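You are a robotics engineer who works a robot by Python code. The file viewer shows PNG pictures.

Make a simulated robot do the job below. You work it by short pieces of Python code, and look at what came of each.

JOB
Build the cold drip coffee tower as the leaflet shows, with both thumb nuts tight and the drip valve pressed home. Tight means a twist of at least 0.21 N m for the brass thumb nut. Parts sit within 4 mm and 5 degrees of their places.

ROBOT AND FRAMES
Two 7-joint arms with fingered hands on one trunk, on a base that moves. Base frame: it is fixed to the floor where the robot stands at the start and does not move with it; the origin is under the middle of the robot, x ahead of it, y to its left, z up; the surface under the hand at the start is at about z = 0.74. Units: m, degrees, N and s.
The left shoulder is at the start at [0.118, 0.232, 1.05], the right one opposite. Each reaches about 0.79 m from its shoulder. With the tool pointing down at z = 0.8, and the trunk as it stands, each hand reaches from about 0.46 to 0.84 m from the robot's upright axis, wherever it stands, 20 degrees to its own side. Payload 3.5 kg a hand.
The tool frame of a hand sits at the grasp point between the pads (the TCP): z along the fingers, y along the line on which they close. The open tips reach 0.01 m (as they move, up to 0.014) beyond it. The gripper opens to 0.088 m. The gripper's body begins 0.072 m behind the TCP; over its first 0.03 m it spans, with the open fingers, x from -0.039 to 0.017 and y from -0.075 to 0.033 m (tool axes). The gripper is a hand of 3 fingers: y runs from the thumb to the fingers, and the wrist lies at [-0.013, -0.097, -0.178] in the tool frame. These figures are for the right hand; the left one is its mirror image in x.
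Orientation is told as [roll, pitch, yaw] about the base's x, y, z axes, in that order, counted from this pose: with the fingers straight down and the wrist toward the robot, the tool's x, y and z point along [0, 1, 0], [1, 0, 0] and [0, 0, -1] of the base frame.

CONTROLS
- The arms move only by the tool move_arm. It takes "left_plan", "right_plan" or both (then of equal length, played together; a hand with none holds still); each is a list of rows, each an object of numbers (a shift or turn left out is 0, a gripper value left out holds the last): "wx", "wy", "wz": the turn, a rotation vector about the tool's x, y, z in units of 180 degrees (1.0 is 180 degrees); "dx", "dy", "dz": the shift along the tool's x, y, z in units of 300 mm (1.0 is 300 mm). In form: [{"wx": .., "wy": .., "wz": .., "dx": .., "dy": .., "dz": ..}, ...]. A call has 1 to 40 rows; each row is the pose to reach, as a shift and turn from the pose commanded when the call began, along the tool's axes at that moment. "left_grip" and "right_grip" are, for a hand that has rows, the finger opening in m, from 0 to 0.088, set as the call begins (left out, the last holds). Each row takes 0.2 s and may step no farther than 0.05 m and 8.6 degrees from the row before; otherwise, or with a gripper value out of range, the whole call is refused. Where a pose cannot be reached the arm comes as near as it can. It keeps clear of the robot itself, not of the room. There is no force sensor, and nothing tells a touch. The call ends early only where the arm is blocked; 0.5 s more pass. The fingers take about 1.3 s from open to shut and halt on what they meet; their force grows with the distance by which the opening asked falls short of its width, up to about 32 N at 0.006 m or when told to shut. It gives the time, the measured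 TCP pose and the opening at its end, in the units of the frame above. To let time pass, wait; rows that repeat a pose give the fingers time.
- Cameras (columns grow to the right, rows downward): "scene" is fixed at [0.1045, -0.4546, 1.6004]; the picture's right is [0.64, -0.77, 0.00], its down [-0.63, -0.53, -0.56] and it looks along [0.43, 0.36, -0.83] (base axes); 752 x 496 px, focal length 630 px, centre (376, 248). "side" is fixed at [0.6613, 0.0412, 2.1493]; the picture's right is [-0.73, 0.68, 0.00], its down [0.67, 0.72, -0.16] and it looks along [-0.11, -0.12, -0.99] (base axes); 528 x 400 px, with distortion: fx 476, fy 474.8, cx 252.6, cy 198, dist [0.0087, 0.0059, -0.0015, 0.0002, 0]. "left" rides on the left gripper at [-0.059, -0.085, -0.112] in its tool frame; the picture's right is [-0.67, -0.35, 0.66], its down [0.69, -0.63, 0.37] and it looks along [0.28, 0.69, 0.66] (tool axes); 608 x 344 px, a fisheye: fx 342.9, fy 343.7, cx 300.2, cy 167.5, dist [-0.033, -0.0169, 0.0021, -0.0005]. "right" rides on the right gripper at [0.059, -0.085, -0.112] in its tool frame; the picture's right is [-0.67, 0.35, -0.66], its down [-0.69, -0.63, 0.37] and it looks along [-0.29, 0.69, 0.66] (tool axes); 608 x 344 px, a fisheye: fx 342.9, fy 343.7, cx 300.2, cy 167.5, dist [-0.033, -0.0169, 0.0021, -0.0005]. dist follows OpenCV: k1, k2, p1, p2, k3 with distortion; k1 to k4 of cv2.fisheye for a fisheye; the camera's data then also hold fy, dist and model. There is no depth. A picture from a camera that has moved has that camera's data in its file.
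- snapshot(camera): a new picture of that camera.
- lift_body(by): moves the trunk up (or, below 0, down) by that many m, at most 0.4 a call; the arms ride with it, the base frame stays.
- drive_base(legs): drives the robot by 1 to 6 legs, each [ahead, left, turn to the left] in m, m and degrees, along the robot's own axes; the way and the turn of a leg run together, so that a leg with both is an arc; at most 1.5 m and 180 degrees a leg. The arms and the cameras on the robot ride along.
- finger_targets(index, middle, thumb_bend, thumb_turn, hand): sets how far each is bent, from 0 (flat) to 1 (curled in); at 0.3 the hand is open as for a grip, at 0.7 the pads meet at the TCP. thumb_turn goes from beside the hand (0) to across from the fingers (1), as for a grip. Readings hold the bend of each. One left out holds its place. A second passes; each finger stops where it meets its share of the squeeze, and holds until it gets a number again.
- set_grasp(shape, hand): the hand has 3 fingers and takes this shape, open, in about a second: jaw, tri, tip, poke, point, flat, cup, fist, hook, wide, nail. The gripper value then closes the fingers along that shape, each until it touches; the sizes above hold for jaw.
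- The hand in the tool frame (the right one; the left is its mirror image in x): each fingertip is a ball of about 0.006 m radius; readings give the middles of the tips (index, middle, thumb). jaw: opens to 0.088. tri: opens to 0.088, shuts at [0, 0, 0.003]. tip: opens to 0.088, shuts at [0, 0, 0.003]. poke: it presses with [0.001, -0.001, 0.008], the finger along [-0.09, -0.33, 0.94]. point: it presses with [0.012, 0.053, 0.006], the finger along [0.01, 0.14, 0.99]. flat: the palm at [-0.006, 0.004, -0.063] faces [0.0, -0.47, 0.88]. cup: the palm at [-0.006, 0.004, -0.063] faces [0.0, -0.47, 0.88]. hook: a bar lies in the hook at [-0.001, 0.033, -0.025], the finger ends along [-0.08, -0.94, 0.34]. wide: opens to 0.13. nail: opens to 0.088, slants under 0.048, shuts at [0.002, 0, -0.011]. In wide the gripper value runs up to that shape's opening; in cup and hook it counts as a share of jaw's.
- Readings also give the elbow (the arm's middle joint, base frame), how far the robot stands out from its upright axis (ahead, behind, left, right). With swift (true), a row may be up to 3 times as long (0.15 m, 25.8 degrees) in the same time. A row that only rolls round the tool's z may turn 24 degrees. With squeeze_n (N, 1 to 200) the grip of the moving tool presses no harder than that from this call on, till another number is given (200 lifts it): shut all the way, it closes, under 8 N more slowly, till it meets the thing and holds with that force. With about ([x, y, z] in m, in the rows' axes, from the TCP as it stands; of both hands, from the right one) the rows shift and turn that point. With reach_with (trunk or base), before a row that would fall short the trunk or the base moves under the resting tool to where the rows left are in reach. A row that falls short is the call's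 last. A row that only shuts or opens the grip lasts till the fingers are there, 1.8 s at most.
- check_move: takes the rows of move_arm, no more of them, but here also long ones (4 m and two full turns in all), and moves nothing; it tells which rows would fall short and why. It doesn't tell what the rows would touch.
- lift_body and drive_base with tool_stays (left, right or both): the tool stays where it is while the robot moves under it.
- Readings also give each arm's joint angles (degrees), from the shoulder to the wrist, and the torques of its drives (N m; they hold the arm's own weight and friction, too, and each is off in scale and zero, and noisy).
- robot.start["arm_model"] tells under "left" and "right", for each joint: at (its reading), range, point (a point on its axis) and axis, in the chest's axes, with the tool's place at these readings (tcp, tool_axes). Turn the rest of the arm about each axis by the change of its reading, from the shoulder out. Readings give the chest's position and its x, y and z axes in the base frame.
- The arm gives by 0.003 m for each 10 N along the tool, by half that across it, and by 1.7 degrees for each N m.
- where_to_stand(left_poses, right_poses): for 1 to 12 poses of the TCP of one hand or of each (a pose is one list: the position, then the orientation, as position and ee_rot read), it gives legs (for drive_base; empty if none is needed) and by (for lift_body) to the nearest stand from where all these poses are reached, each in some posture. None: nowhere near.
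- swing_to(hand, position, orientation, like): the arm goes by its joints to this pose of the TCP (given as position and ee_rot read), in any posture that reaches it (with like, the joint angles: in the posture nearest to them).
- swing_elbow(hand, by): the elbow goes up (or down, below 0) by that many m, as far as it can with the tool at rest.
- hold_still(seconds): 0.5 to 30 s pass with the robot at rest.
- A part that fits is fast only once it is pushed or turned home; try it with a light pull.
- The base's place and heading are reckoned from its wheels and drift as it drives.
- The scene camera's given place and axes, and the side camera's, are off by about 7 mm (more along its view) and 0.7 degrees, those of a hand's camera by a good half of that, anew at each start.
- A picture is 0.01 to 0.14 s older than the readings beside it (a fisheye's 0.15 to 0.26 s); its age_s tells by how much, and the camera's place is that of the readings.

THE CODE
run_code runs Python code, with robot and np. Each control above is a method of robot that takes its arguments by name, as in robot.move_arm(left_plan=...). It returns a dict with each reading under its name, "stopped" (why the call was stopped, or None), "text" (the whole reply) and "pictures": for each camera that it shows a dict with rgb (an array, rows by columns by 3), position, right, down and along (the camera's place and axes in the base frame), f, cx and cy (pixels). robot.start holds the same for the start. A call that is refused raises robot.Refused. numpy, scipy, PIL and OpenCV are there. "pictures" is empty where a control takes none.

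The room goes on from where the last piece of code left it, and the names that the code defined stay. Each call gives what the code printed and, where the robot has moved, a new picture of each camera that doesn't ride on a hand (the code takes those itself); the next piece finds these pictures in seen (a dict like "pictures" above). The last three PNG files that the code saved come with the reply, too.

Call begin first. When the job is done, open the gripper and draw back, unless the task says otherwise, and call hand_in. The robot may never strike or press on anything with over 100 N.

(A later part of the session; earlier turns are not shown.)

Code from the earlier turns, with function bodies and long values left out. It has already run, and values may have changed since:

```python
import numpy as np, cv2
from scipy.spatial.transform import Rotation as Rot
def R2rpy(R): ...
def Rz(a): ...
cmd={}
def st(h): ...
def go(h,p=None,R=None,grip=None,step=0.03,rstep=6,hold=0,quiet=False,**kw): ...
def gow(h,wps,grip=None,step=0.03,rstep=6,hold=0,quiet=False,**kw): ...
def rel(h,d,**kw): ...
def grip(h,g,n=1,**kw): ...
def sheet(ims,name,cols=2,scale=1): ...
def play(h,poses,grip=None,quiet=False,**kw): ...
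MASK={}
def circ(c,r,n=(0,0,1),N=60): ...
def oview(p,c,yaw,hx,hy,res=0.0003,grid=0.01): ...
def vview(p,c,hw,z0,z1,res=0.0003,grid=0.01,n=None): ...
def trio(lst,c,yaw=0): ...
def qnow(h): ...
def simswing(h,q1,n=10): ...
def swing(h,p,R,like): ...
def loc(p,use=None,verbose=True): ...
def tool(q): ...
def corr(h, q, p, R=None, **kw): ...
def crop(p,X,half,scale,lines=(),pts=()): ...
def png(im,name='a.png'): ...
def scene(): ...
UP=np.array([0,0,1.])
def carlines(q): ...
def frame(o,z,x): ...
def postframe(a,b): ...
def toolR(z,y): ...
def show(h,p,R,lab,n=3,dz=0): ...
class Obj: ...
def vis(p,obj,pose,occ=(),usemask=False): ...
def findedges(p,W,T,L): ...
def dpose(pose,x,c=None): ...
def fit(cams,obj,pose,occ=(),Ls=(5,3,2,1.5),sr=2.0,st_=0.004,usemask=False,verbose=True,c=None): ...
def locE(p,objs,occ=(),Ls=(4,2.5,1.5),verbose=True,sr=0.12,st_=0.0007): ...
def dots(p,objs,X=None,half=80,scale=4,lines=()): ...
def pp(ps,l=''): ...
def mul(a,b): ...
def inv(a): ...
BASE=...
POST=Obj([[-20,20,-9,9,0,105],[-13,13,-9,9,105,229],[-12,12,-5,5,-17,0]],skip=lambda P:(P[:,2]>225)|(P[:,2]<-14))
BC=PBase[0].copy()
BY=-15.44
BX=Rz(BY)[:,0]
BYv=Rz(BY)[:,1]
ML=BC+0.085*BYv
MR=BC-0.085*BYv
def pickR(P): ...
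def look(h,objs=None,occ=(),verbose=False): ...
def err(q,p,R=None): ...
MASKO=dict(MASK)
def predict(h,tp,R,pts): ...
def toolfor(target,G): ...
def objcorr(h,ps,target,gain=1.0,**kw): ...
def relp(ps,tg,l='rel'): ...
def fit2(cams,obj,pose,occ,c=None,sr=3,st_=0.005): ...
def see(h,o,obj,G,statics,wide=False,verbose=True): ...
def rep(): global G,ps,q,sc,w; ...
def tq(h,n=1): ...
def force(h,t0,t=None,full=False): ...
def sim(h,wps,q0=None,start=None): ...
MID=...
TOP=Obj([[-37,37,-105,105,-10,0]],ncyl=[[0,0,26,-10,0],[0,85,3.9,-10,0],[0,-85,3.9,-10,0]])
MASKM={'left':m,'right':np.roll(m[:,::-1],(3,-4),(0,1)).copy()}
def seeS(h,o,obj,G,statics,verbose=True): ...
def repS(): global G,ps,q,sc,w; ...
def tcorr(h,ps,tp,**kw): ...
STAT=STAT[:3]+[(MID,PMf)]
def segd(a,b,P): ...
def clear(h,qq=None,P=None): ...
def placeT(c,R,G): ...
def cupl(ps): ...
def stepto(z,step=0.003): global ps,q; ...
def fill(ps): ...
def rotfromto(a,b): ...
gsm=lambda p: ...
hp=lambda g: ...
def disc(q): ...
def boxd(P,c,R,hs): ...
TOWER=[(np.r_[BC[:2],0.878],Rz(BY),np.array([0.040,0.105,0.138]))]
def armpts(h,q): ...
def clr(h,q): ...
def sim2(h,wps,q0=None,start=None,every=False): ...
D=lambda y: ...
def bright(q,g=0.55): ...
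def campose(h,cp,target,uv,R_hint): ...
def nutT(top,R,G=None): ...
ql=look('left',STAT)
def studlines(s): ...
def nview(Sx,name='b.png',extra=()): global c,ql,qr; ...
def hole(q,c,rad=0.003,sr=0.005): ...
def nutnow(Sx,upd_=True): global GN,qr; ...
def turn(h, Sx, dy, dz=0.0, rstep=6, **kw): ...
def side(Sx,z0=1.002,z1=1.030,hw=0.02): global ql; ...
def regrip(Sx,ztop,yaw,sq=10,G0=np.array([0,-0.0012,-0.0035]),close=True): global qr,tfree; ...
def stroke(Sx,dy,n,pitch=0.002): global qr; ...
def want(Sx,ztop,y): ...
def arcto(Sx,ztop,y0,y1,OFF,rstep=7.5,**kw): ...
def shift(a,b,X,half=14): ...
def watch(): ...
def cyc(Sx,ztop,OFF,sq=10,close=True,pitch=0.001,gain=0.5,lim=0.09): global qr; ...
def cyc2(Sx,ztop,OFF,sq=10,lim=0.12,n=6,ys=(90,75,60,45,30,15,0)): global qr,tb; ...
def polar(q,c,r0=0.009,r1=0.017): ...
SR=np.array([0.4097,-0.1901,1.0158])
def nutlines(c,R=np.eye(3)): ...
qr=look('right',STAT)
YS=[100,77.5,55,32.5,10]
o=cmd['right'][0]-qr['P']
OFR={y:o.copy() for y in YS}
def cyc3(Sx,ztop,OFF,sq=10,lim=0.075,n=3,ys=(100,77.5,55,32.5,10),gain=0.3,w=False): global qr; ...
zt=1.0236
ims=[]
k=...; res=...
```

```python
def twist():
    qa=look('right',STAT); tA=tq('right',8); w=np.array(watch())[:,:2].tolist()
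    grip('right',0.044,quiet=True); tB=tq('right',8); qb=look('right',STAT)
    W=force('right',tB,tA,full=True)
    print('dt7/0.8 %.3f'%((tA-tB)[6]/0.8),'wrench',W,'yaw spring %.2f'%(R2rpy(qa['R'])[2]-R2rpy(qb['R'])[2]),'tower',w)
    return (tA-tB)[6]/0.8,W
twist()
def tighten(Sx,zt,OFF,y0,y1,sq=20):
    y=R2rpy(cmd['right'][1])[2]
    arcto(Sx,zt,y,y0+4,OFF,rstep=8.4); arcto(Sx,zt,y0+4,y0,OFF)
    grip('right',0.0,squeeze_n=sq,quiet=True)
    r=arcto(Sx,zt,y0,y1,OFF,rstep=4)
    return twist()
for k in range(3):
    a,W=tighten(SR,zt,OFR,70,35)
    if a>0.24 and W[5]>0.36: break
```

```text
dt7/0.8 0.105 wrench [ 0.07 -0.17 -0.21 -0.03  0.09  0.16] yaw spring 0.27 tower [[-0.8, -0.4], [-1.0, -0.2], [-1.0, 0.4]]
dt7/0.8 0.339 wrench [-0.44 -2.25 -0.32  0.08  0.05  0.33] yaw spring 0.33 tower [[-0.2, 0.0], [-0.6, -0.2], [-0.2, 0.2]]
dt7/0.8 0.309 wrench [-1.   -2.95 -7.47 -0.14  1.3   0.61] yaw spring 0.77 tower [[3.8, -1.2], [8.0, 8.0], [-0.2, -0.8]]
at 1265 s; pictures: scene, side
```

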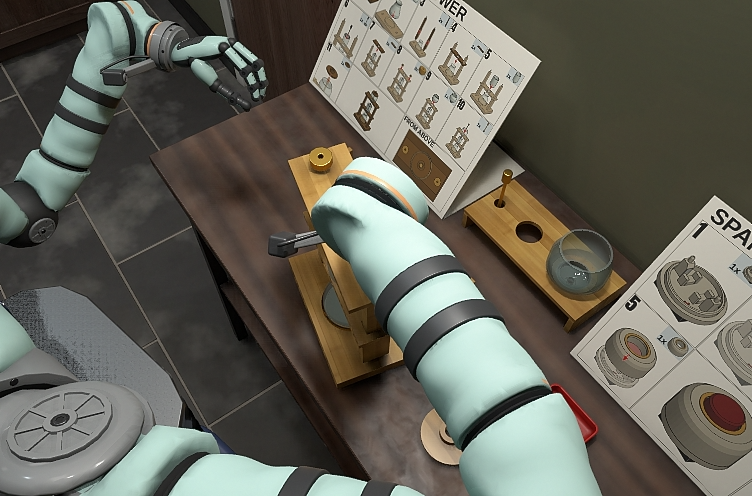

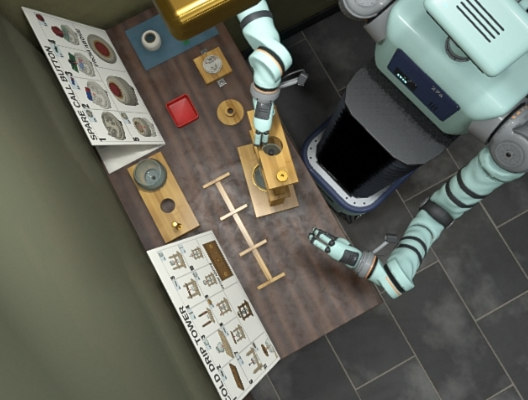

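```python
rel('right',[0,0,0.07],step=0.015)
go('right',[0.42,-0.27,1.09],D(60))
STAT0=list(STAT)
sc=scene(); qr=look('right'); ql=look('left')
def rot_about(ps,c,ang,d=(0,0,0)): return (c+Rz(ang)@(ps[0]-c)+np.array(d),Rz(ang)@ps[1])
g=[(o,rot_about(p,SR,-13)) for o,p in STAT0]
png(dots(sc,g,X=BC+UP*0.12,half=150,scale=4),'b.png')
sheet([dots(qr,g,scale=2),dots(ql,g,scale=2)],'a.png',cols=1)
```

```text
right t 1268.5 pos [ 0.4106 -0.189   1.0912] rpy [0.1, 0.0, 35.1] gap 0.0447 err mm [-0.5  3.7  0.2] deg [0.1 0.1 0.1]
   q [86.8, 90.5, -59.4, 133.4, 109.8, -70.7, 54.2] tq [9.08, 2.75, 4.66, -0.52, -0.16, 0.07, -0.03] bend [0.5, 0.5, 0.51, 1.0] elbow [0.1899, -0.5011, 1.2499]
right t 1269.9 pos [ 0.4211 -0.2677  1.0897] rpy [0.2, -0.3, 60.1] gap 0.0447 err mm [ 1.1  2.3 -0.3] deg [0.4 0.  0.1]
   q [74.9, 99.5, -55.0, 118.4, 140.6, -67.7, -6.1] tq [8.67, 4.41, 5.23, -0.3, 0.11, 0.13, 0.04] bend [0.5, 0.5, 0.51, 1.0] elbow [0.1428, -0.5182, 1.2485]
at 1271 s; pictures: scene, side, b.png, a.png
```

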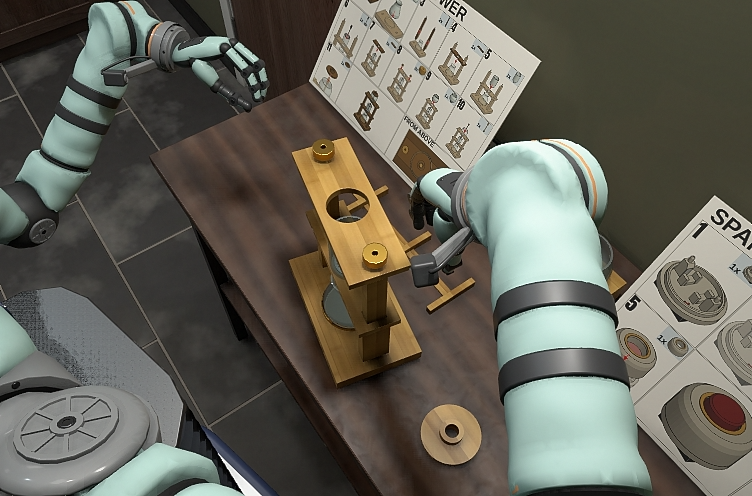

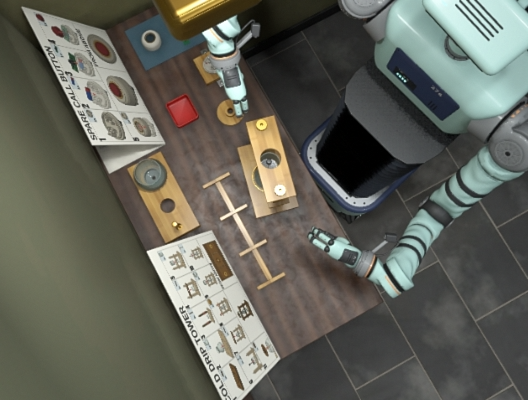

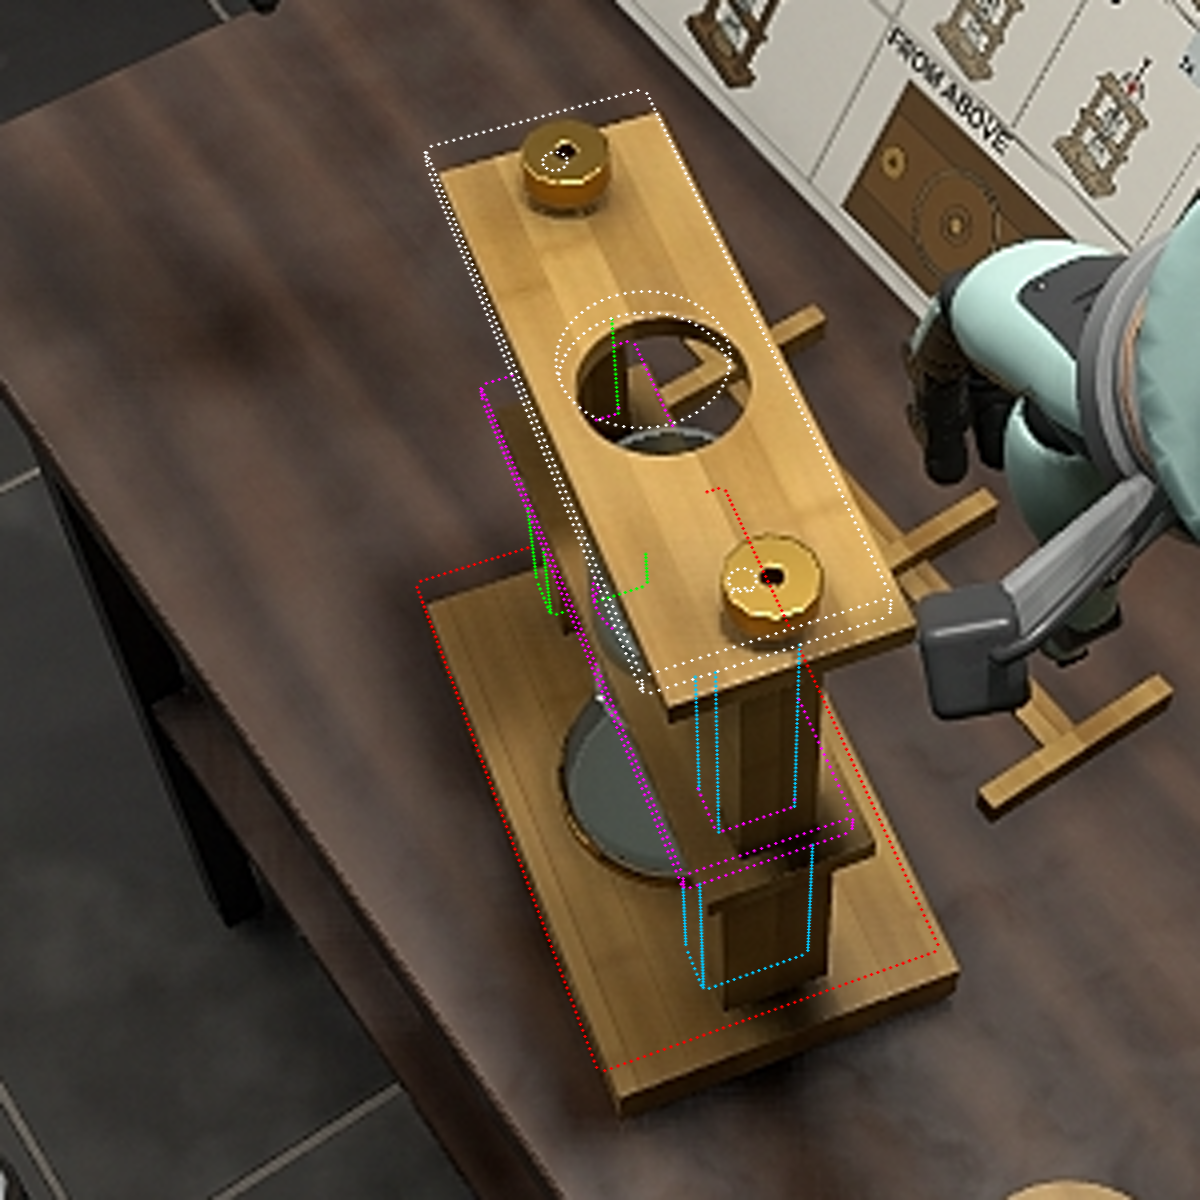

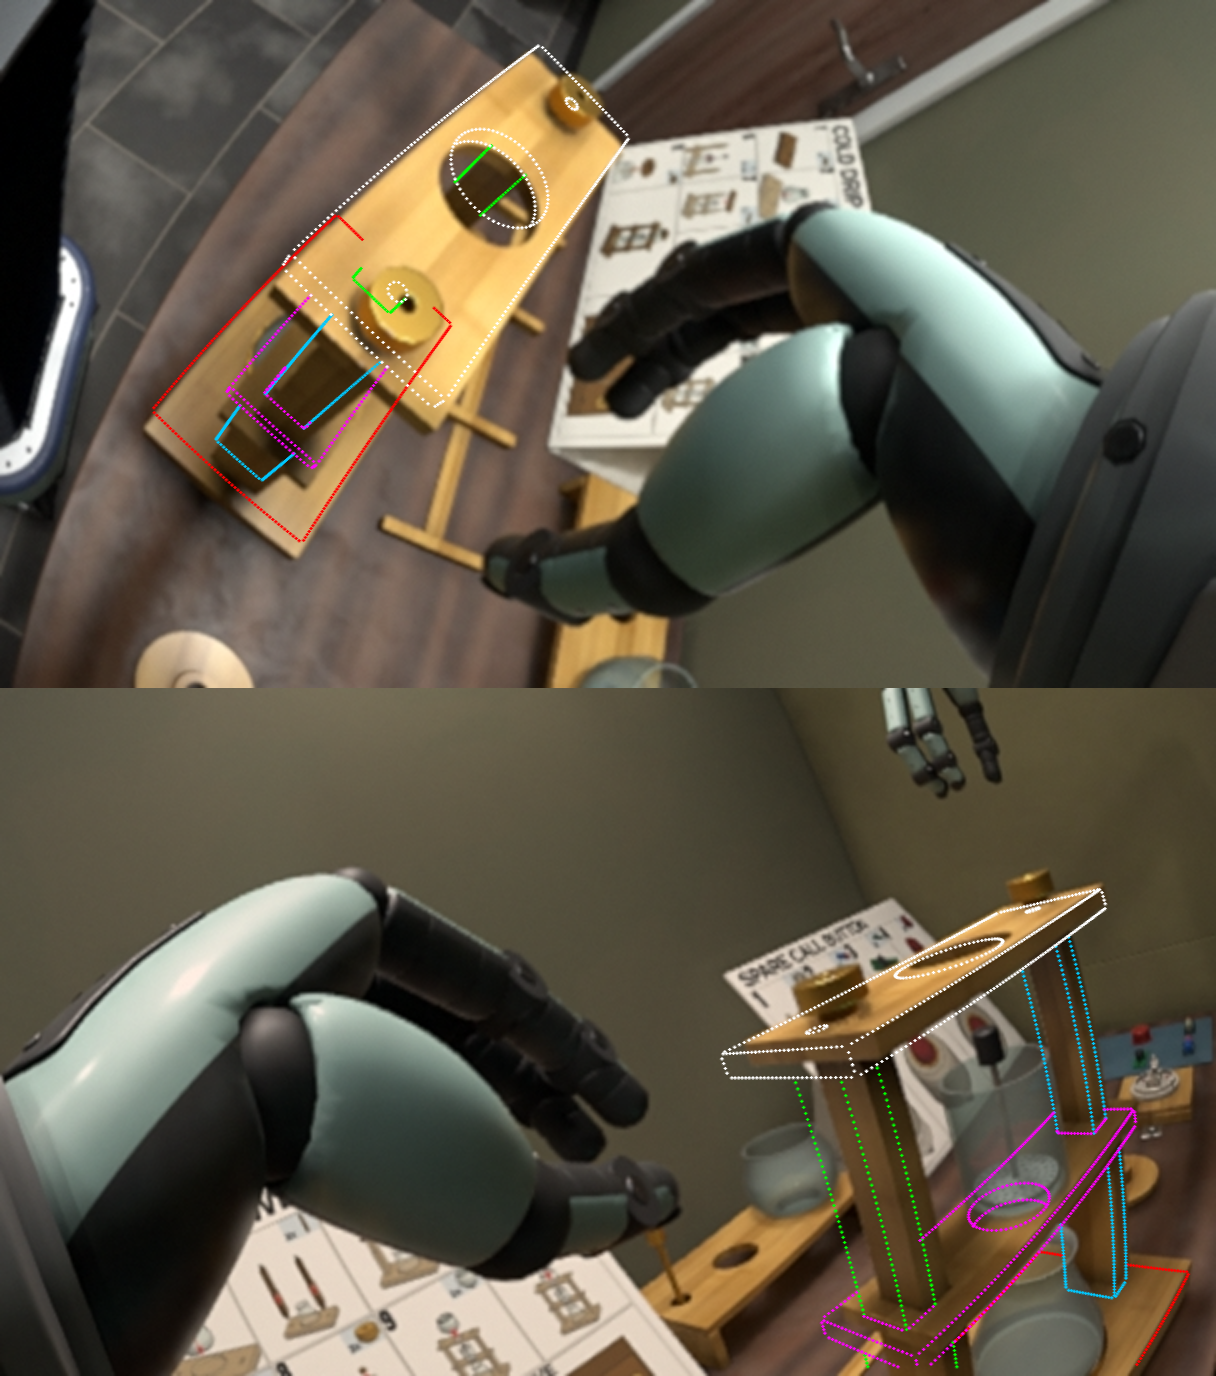

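```python
MASK['right']=MASKM['right']
g=[(o,rot_about(p,SR,-12.3,(-0.001,-0.011,0))) for o,p in STAT0]
def fitall(cams,g,Ls=(6,4,2.5,1.5)):
    out=[]
    for i,(o,p) in enumerate(g):
        ps=fit(cams,o,p,[x for j,x in enumerate(g) if j!=i],Ls=Ls,usemask=True); out.append((o,ps)); pp(ps,str(i))
    return out
g1=fitall([qr,ql,sc],g); g1=fitall([qr,ql,sc],g1,Ls=(3,2,1.5))
png(dots(sc,g1,X=BC+UP*0.12,half=150,scale=4),'b.png')
sheet([dots(qr,g1,scale=2),dots(ql,g1,scale=2)],'a.png',cols=1)
for o,p in g1: pp(mul(inv(g1[0][1]),p),'rel')
for o,p in STAT0: pp(mul(inv(STAT0[0][1]),p),'was')
```

```text
fit n [188, 110, 224] med 0.20 d deg [ 0.05  0.01 -0.1 ] mm [-1.77 -0.2   0.46] sd [0.17 0.2  0.09] [0.13 0.16 0.27]
0 [ 0.4465 -0.1261  0.768 ] euler [  0.04   0.03 -27.84]
fit n [44, 138, 80] med 0.28 d deg [-0.1  -0.15 -1.11] mm [-1.4  -0.67  1.2 ] sd [0.18 0.11 0.57] [0.29 0.43 1.18]
1 [ 0.4864 -0.0513  0.7687] euler [ -0.02  -0.18 -28.85]
fit n [173, 184, 208] med 0.20 d deg [-0.07  0.03  0.71] mm [-1.47 -0.12  0.55] sd [0.13 0.12 0.57] [0.27 0.29 0.93]
2 [ 0.4072 -0.2012  0.768 ] euler [ -0.07  -0.01 -27.03]
fit n [114, 264, 237] med 0.29 d deg [-0.48 -0.56 -0.1 ] mm [-1.93 -1.2  -0.13] sd [0.23 0.29 0.08] [0.12 0.17 0.17]
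3 [ 0.4465 -0.1266  0.8824] euler [ -0.16  -0.72 -27.84]
fit n [349, 409, 454] med 0.25 d deg [-0.1   0.07  0.05] mm [-2.18 -0.98  0.19] sd [0.06 0.09 0.05] [0.07 0.09 0.06]
4 [ 0.4467 -0.1259  1.0065] euler [ -0.12  -0.27 -28.24]
fit n [185, 93, 227] med 0.20 d deg [ 0.   -0.02  0.01] mm [-0.02 -0.    0.03] sd [0.17 0.22 0.09] [0.13 0.16 0.29]
0 [ 0.4465 -0.1261  0.768 ] euler [  0.05   0.02 -27.83]
fit n [46, 135, 72] med 0.26 d deg [ 0.   -0.01 -0.25] mm [ 0.   -0.04  0.13] sd [0.18 0.11 0.56] [0.29 0.42 1.19]
1 [ 0.4864 -0.0513  0.7688] euler [ -0.02  -0.18 -29.1 ]
fit n [178, 183, 204] med 0.20 d deg [-0.01  0.    0.23] mm [-0.04  0.01  0.02] sd [0.13 0.12 0.56] [0.27 0.3  0.93]
2 [ 0.4072 -0.2012  0.7681] euler [ -0.08  -0.01 -26.8 ]
fit n [110, 283, 240] med 0.29 d deg [-0.03 -0.08  0.01] mm [-0.01 -0.03  0.03] sd [0.22 0.29 0.08] [0.12 0.16 0.17]
3 [ 0.4465 -0.1267  0.8824] euler [ -0.14  -0.81 -27.83]
fit n [342, 410, 450] med 0.24 d deg [-0. -0.  0.] mm [0.01 0.01 0.  ] sd [0.06 0.09 0.05] [0.07 0.09 0.06]
4 [ 0.4467 -0.1259  1.0065] euler [ -0.12  -0.27 -28.24]
rel [0. 0. 0.] euler [0. 0. 0.]
rel [0.0005 0.0847 0.0008] euler [-0.06 -0.2  -1.27]
rel [ 0.0003 -0.0848  0.0002] euler [-0.13 -0.02  1.03]
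rel [ 0.0003 -0.0004  0.1144] euler [-0.19 -0.82 -0.  ]
rel [0.0001 0.0005 0.2386] euler [-0.17 -0.29 -0.41]
was [0. 0. 0.] euler [0. 0. 0.]
was [0.    0.085 0.   ] euler [0. 0. 0.]
was [ 0.    -0.085  0.   ] euler [0. 0. 0.]
was [0.     0.0005 0.115 ] euler [0. 0. 0.]
was [0.0001 0.0012 0.2389] euler [ 0.   -0.29 -0.55]
at 1271 s; pictures: b.png, a.png
```

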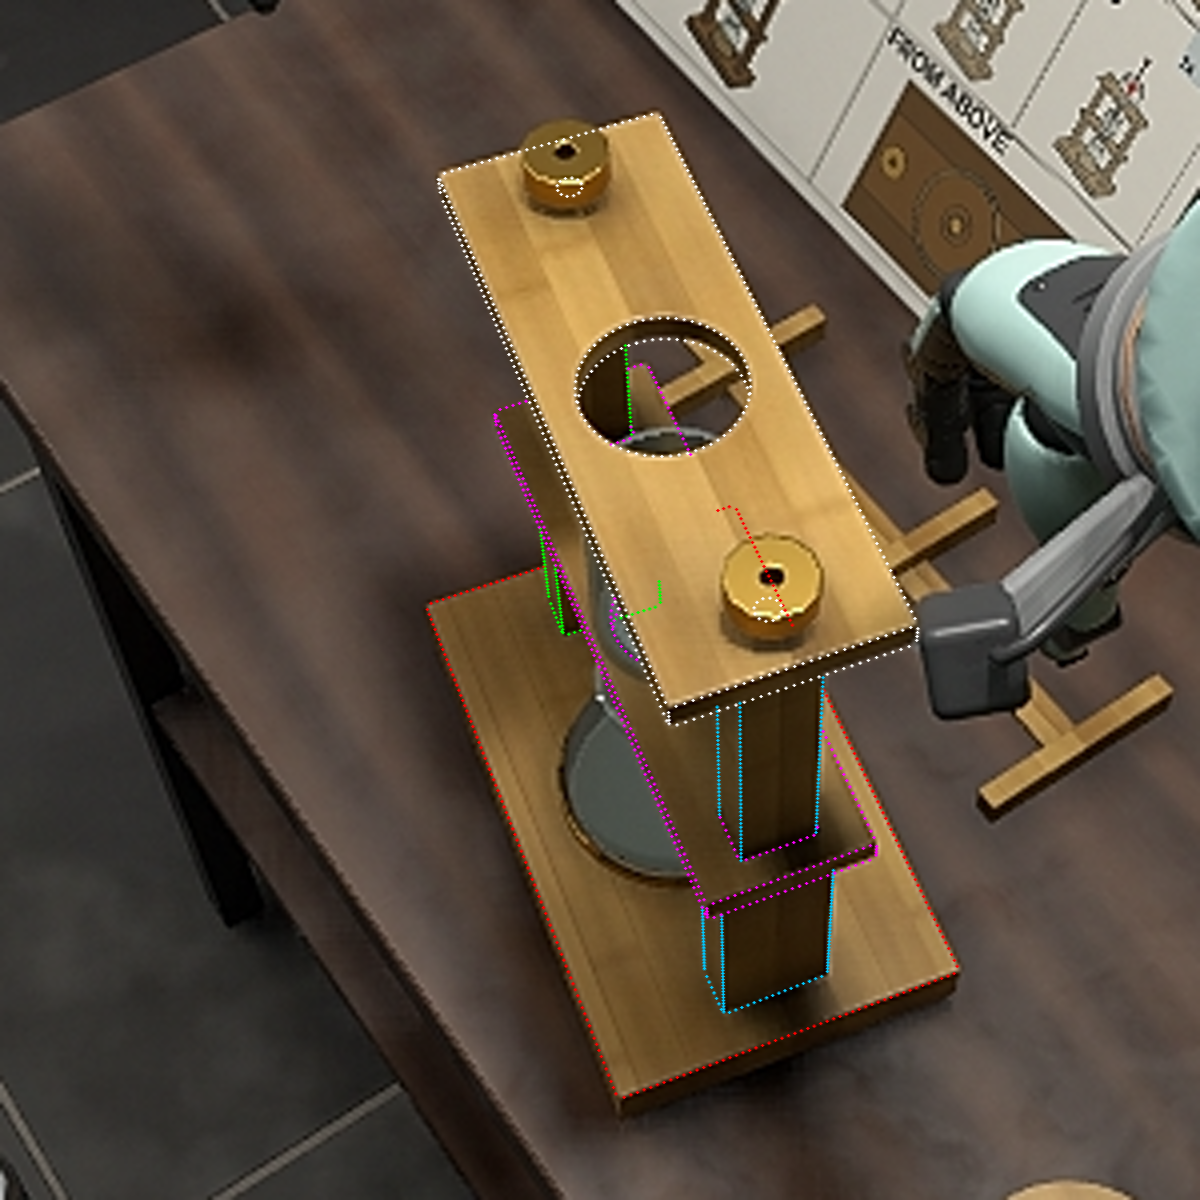

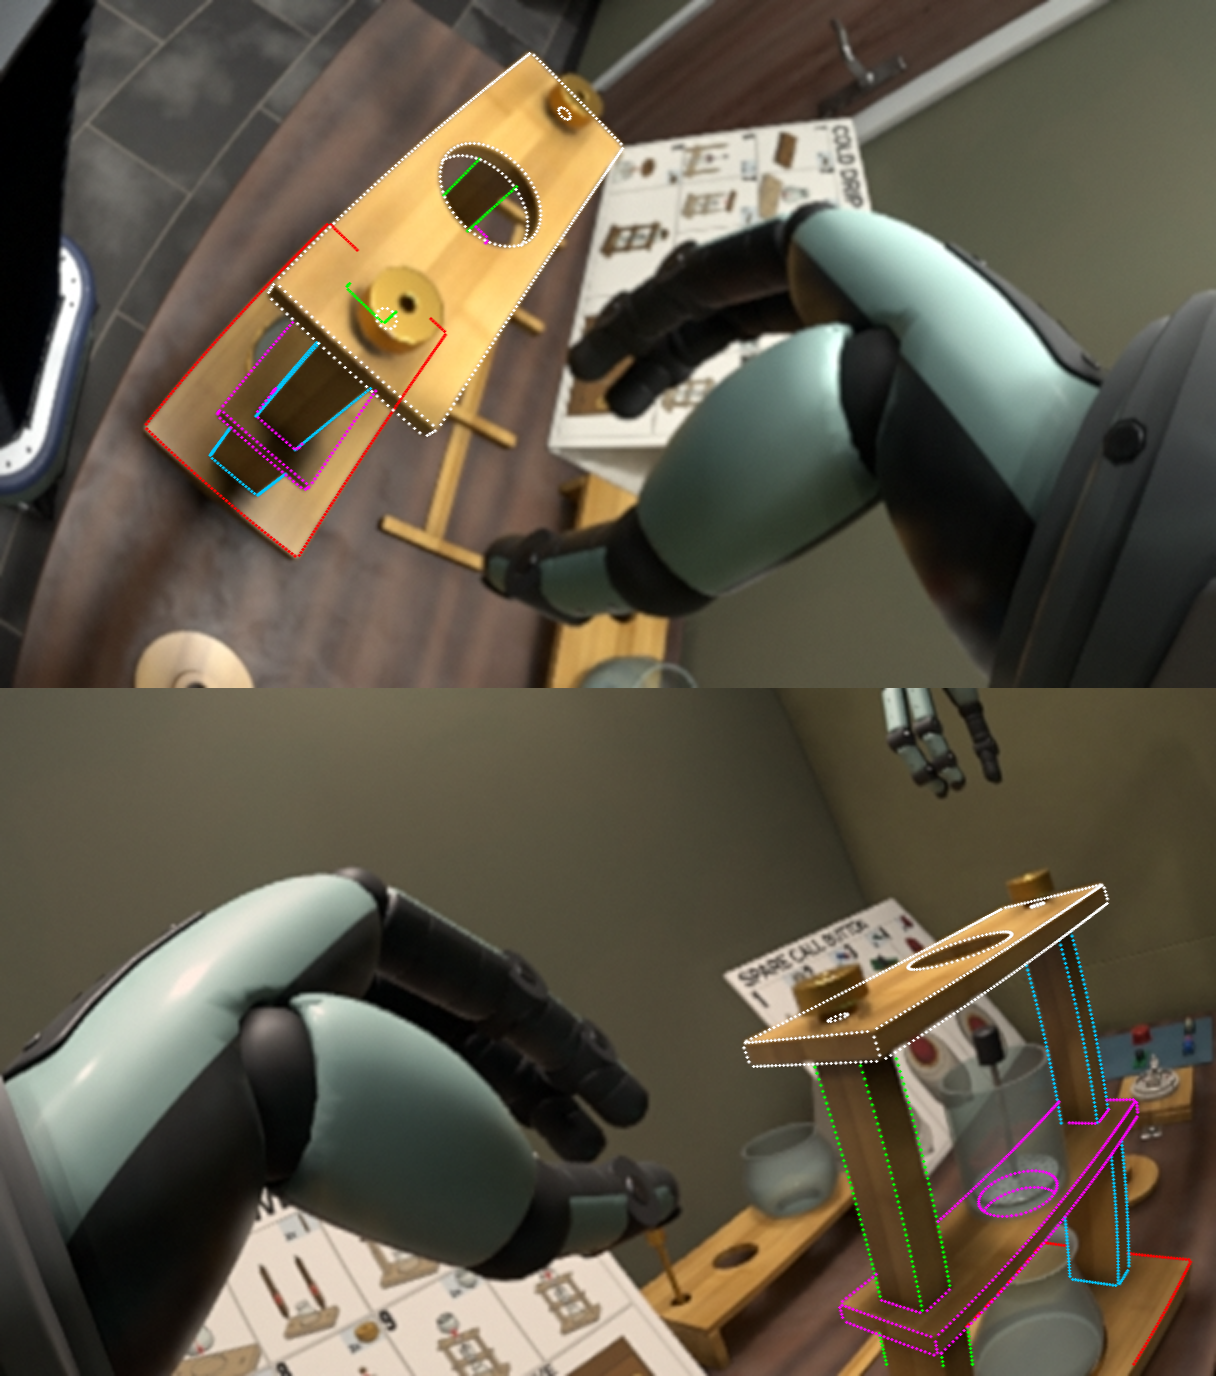

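```python
print(POST.pos,POST.pcyl,BASE.pos,BASE.pcyl,MID.pos,sep='\n')
B0=STAT0[0][1]; REL=[(o,mul(inv(B0),p)) for o,p in STAT0]; REL[4]=(TOP,mul(inv(g1[0][1]),g1[4][1])); REL[4][1][0][2]=0.239
def settower(ps):
    global STAT,BC,BY,BX,BYv,ML,MR,TOWER
    BY=Rot.from_matrix(ps[1]).as_euler('xyz',degrees=True)[2]; BC=np.r_[ps[0][:2],0.7675]; B=(BC,Rz(BY))
    BX,BYv=B[1][:,0],B[1][:,1]; ML=BC+0.085*BYv; MR=BC-0.085*BYv
    STAT=[(o,mul(B,p)) for o,p in REL]; TOWER=[(np.r_[BC[:2],0.881],Rz(BY),np.array([0.040,0.105,0.142]))]
    print('tower',BC,round(BY,2))
settower(g1[0][1])
def sideR(yaw,tilt):
    Rb=Rz(yaw); z=-Rb[:,1]*np.cos(np.radians(tilt))-UP*np.sin(np.radians(tilt)); y=Rb[:,0]; return np.c_[np.cross(y,z),y,z]
for tilt in (15,25,35):
    R=sideR(BY,tilt); p=np.r_[ML[:2],0.803]; R2=sideR(-15.44,tilt); p2=np.r_[0.4549,-0.0262,0.803]
    print(tilt); qe=sim2('left',[([0.52,0.09,0.93],None),(p-R[:,2]*0.09,R),(p,R),(p2,R2),(p2-R2[:,2]*0.08,R2)])
    print({n:round(P[:,2].min()-r,3) for n,P,r in armpts('left',qe)})
```

```text
[array([[-0.02 ,  0.02 ],
       [-0.009,  0.009],
       [ 0.   ,  0.105]]), array([[-0.013,  0.013],
       [-0.009,  0.009],
       [ 0.105,  0.229]]), array([[-0.012,  0.012],
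       [-0.005,  0.005],
       [-0.017,  0.   ]])]
[]
[array([[-0.065,  0.065],
       [-0.11 ,  0.11 ],
       [-0.02 ,  0.   ]])]
[]
[array([[-0.029,  0.029],
       [-0.105,  0.105],
       [-0.01 ,  0.   ]])]
tower [ 0.4465 -0.1261  0.7675] -27.83
15
[0.52 0.09 0.93] [-34. -43. -42.] q [ 30.   3.  15.  89. 108. -94. -15.] marg 26 e 0.0000 {'fore': 0.233, 'hand': 0.142, 'cam': 0.186, 'up': 0.308}
[0.527 0.026 0.826] [-75.   0. -28.] q [ 40.   3.   9.  51. 107. -92.  14.] marg 26 e 0.0000 {'fore': 0.185, 'hand': 0.112, 'cam': 0.136, 'up': 0.266}
[ 0.486 -0.051  0.803] [-75.   0. -28.] q [ 34.  -6.   5.  57.  98. -84.  11.] marg 17 e 0.0000 {'fore': 0.107, 'hand': 0.025, 'cam': 0.056, 'up': 0.263}
[ 0.455 -0.026  0.803] [-75.   0. -15.] q [ 17.  -9.   4.  80.  89. -76.  17.] marg 14 e 0.0000 {'fore': 0.113, 'hand': 0.025, 'cam': 0.064, 'up': 0.286}
[0.475 0.048 0.824] [-75.   0. -15.] q [ 20.  -0.   8.  81.  99. -84.  23.] marg 23 e 0.0000 {'fore': 0.149, 'hand': 0.055, 'cam': 0.102, 'up': 0.331}
{'fore': np.float64(0.799), 'hand': np.float64(0.791), 'cam': np.float64(0.88), 'up': np.float64(0.805)}
25
[0.52 0.09 0.93] [-34. -43. -42.] q [ 30.   3.  15.  89. 108. -94. -15.] marg 26 e 0.0000 {'fore': 0.233, 'hand': 0.142, 'cam': 0.186, 'up': 0.308}
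[0.524 0.021 0.841] [-65.   0. -28.] q [ 38.   3.   6.  65.  97. -91.  21.] marg 26 e 0.0000 {'fore': 0.174, 'hand': 0.103, 'cam': 0.115, 'up': 0.274}
[ 0.486 -0.051  0.803] [-65.   0. -28.] q [ 32.  -6.   2.  66.  88. -82.  15.] marg 17 e 0.0000 {'fore': 0.099, 'hand': 0.021, 'cam': 0.042, 'up': 0.27}
[ 0.455 -0.026  0.803] [-65.   0. -15.] q [ 16.  -9.   1.  87.  78. -77.  22.] marg 14 e 0.0000 {'fore': 0.106, 'hand': 0.022, 'cam': 0.052, 'up': 0.291}
[0.474 0.044 0.837] [-65.   0. -15.] q [ 19.  -0.   5.  90.  88. -85.  29.] marg 23 e 0.0000 {'fore': 0.141, 'hand': 0.051, 'cam': 0.09, 'up': 0.333}
{'fore': np.float64(0.812), 'hand': np.float64(0.82), 'cam': np.float64(0.908), 'up': np.float64(0.805)}
35
[0.52 0.09 0.93] [-34. -43. -42.] q [ 30.   3.  15.  89. 108. -94. -15.] marg 26 e 0.0000 {'fore': 0.233, 'hand': 0.142, 'cam': 0.186, 'up': 0.308}
[0.521 0.014 0.855] [-55.   0. -28.] q [ 36.   2.   3.  75.  88. -92.  27.] marg 25 e 0.0000 {'fore': 0.156, 'hand': 0.089, 'cam': 0.09, 'up': 0.275}
[ 0.486 -0.051  0.803] [-55.   0. -28.] q [ 31.  -6.  -1.  73.  78. -82.  19.] marg 17 e 0.0000 {'fore': 0.087, 'hand': 0.015, 'cam': 0.029, 'up': 0.273}
[ 0.455 -0.026  0.803] [-55.   0. -15.] q [ 16.  -9.  -3.  92.  67. -78.  27.] marg 14 e 0.0000 {'fore': 0.094, 'hand': 0.016, 'cam': 0.041, 'up': 0.293}
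[0.472 0.037 0.849] [-55.   0. -15.] q [ 20.  -1.   2.  98.  77. -88.  36.] marg 22 e 0.0000 {'fore': 0.128, 'hand': 0.043, 'cam': 0.077, 'up': 0.332}
{'fore': np.float64(0.812), 'hand': np.float64(0.846), 'cam': np.float64(0.931), 'up': np.float64(0.805)}
at 1271 s; pictures: none, as the robot has not moved
```

```python
R=sideR(BY,20); pL=np.r_[ML[:2],0.802]+BYv*0.002
MASK['left']=MASKO['left']
gow('left',[([0.52,0.09,0.93],None),(pL-R[:,2]*0.09,R),(pL-R[:,2]*0.04,R)],grip=0.07)
ql=look('left',STAT); corr('left',ql,pL,R,step=0.01)
ql=look('left',STAT); print((ql['P']-pL)*1000)
png(dots(ql,STAT,scale=2),'a.png')
```

```text
left t 1274.3 pos [ 0.502  -0.016   0.8166] rpy [-69.9, 0.1, -27.8] gap 0.0696 err mm [-2.6 -0.1  0.9] deg [0.1 0.  0. ]
   q [35.5, 11.7, -17.5, 64.2, 112.0, -69.7, 13.0] tq [14.34, 0.24, 1.79, 3.23, 0.58, 0.35, -0.11] bend [0.38, 0.38, 0.39, 0.99] elbow [0.2264, 0.268, 0.9091]
left t 1276.1 pos [ 0.4868 -0.0491  0.8006] rpy [-69.9, 0.0, -27.9] gap 0.0696 err mm [-1.9  1.5 -0.9] deg [ 0.3  0.  -0. ]
   q [34.8, 9.7, -22.3, 63.9, 110.5, -63.3, 10.3] tq [14.04, -0.08, 1.0, 3.01, 0.59, 0.51, 0.01] bend [0.38, 0.38, 0.39, 0.99] elbow [0.2203, 0.2576, 0.9042]
[ 0.1128  0.713  -0.5411]
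at 1277 s; pictures: scene, side, a.png
```

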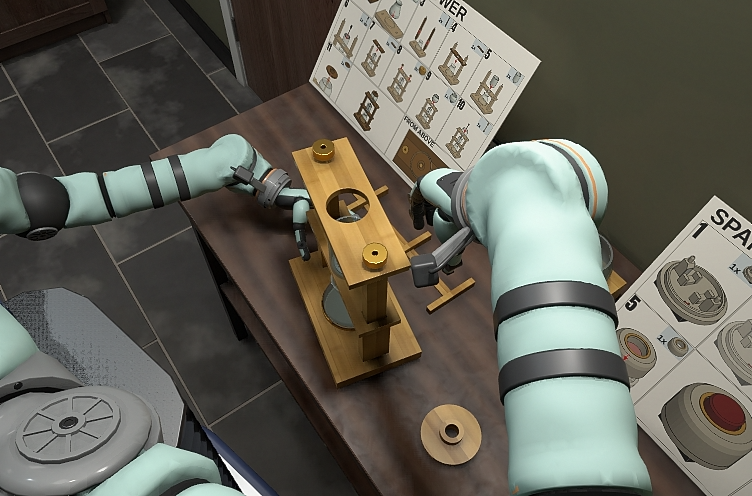

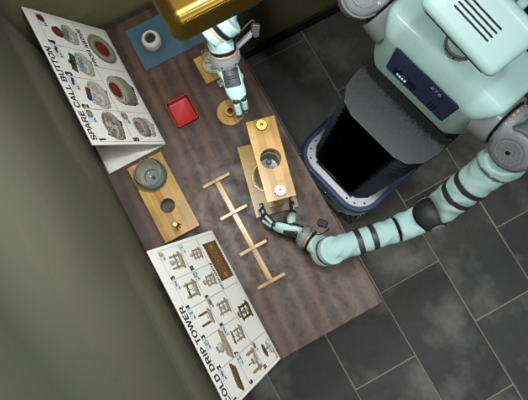

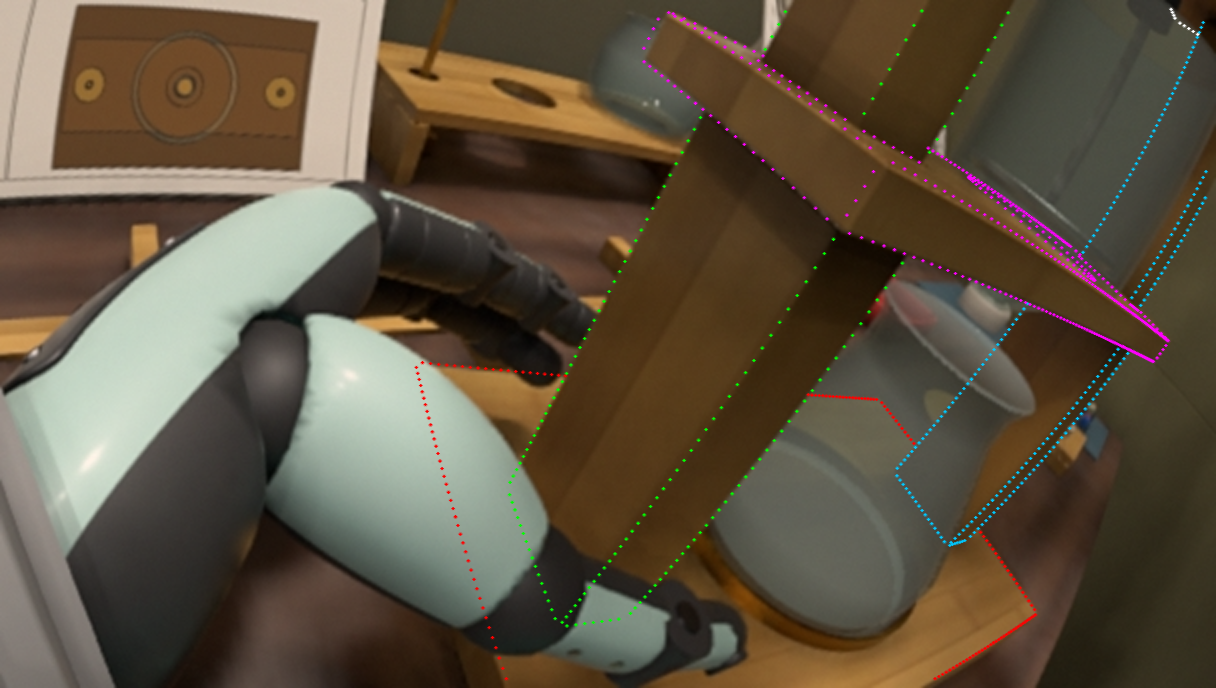

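```python
grip('left',0.0,squeeze_n=14)
Bc=(BC.copy(),Rz(BY)); GB=mul(inv(Bc),cmd['left']); y0=BY
def basepose(f):
    c=np.array([0.357,-0.1825,0.7675]); a=(-15.44-y0)*f
    e=B0[0]-(c+Rz(-15.44-y0)@(Bc[0]-c))
    return c+Rz(a)@(Bc[0]-c)+e*f,Rz(y0+a)
def meastower(guess,verbose=True):
    global sc,qr
    sc=scene(); qr=look('right'); g=[(o,mul(guess,p)) for o,p in REL]
    b=fit([qr,sc],BASE,g[0][1],g[1:],Ls=(7,4,2.5,1.5),usemask=True,verbose=False)
    g=[(o,mul(b,p)) for o,p in REL]
    t=fit([qr,sc],TOP,g[4][1],g[:4],Ls=(5,3,1.5),usemask=True,verbose=False)
    pp(b,'base'); pp(t,'top'); pp(mul(inv(b),t),'rel'); print('base - original mm',((b[0]-B0[0])*1000).round(1)); return b,t
t0=tq('left',3)
play('left',[mul(basepose(f),GB) for f in np.linspace(0,0.34,7)[1:]])
print(force('left',t0,tq('left',3)))
b,t=meastower(basepose(0.25))
png(dots(sc,[(o,mul(b,p)) for o,p in REL],X=BC+UP*0.12,half=150,scale=3),'b.png')
```

```text
left t 1278.6 pos [ 0.4871 -0.049   0.8009] rpy [-69.9, 0.0, -27.8] gap 0.0341 err mm [-1.6  1.6 -0.6] deg [0.3 0.  0.1]
   q [34.8, 9.7, -22.3, 64.0, 110.5, -63.3, 10.3] tq [12.35, 0.09, 1.29, 2.85, 0.41, 0.11, -0.05] bend [0.55, 0.55, 0.54, 1.0] elbow [0.2203, 0.2576, 0.9042]
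left t 1281.8 pos [ 0.479  -0.0433  0.8024] rpy [-70.0, -0.8, -23.6] gap 0.0343 err mm [ 0.3 -2.   0.9] deg [-0.1 -0.7  0. ]
   q [29.9, 12.3, -24.3, 72.0, 107.5, -56.6, 12.0] tq [4.81, 3.96, 0.01, 1.14, -0.69, -1.93, -0.22] bend [0.52, 0.5, 0.56, 1.0] elbow [0.1935, 0.2773, 0.8944]
[ 9.3 -9.9  3.1]
base [ 0.4447 -0.1241  0.7682] euler [ -0.03   0.71 -25.76]
top [ 0.4481 -0.1229  1.0068] euler [  0.36  -4.32 -26.52]
rel [-0.0003  0.0024  0.2386] euler [ 0.4  -5.02 -0.77]
base - original mm [ 12.3 -15.9   0.7]
at 1284 s; pictures: scene, side, b.png
```

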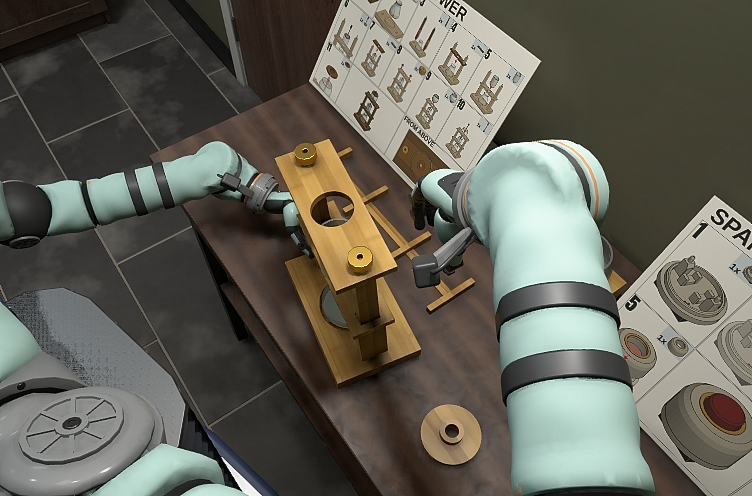

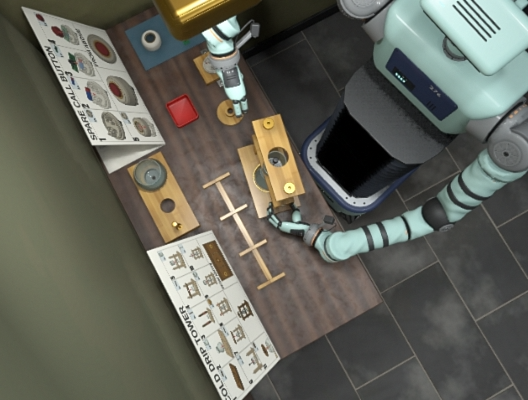

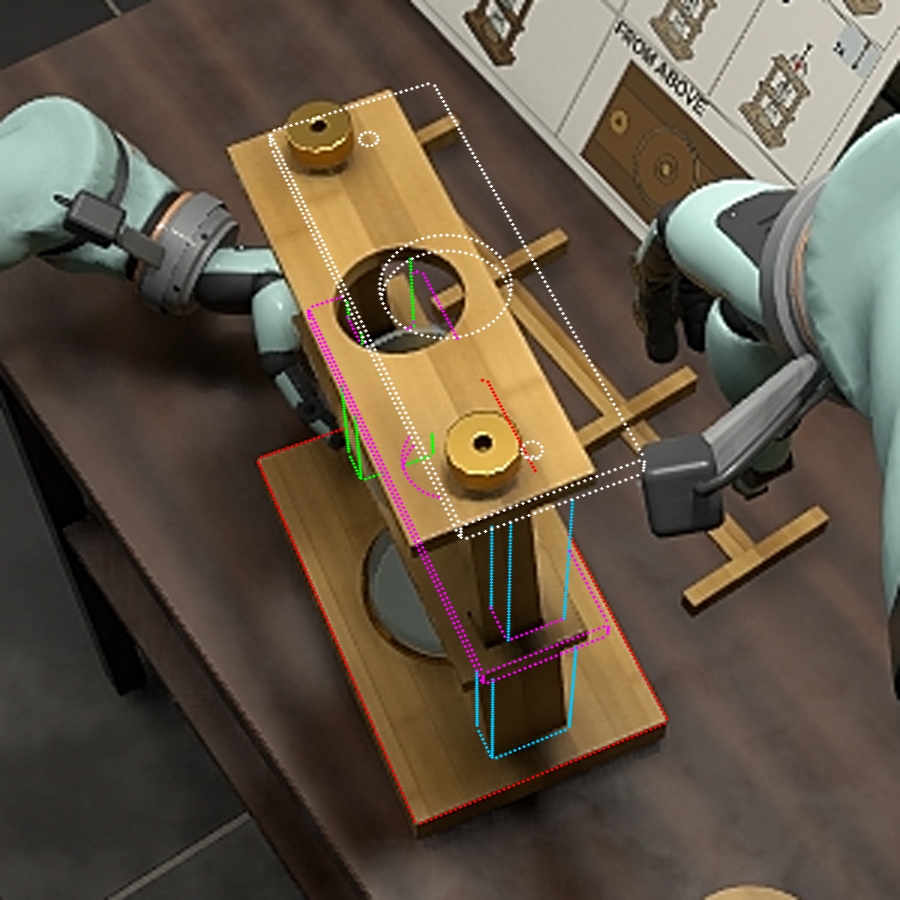

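```python
bnow=(np.r_[b[0][:2],0.7675],Rz(-25.76)); tgt=mul(bnow,GB)
go('left',tgt[0],tgt[1],step=0.0012,rstep=0.5)
print(force('left',t0,tq('left',3)))
b,t=meastower(bnow)
png(dots(sc,[(o,mul(b,p)) for o,p in REL],X=BC+UP*0.12,half=150,scale=3),'b.png')
```

```text
left t 1285.7 pos [ 0.4827 -0.0456  0.8   ] rpy [-70.1, 0.2, -25.7] gap 0.0338 err mm [-1.4  1.6 -1.5] deg [0.3 0.3 0.1]
   q [32.5, 11.6, -24.3, 68.0, 109.7, -59.3, 11.4] tq [11.78, -0.18, 0.51, 2.94, 0.48, -0.46, 0.04] bend [0.55, 0.54, 0.55, 1.0] elbow [0.21, 0.2722, 0.9007]
[ 2.6 -1.3 -1.6]
base [ 0.4445 -0.124   0.7682] euler [ -0.16   1.09 -25.72]
top [ 0.4456 -0.1223  1.0051] euler [  0.15   0.36 -25.48]
rel [-0.0043  0.0013  0.2369] euler [ 0.31 -0.73  0.24]
base - original mm [ 12.2 -15.8   0.7]
at 1288 s; pictures: scene, side, b.png
```

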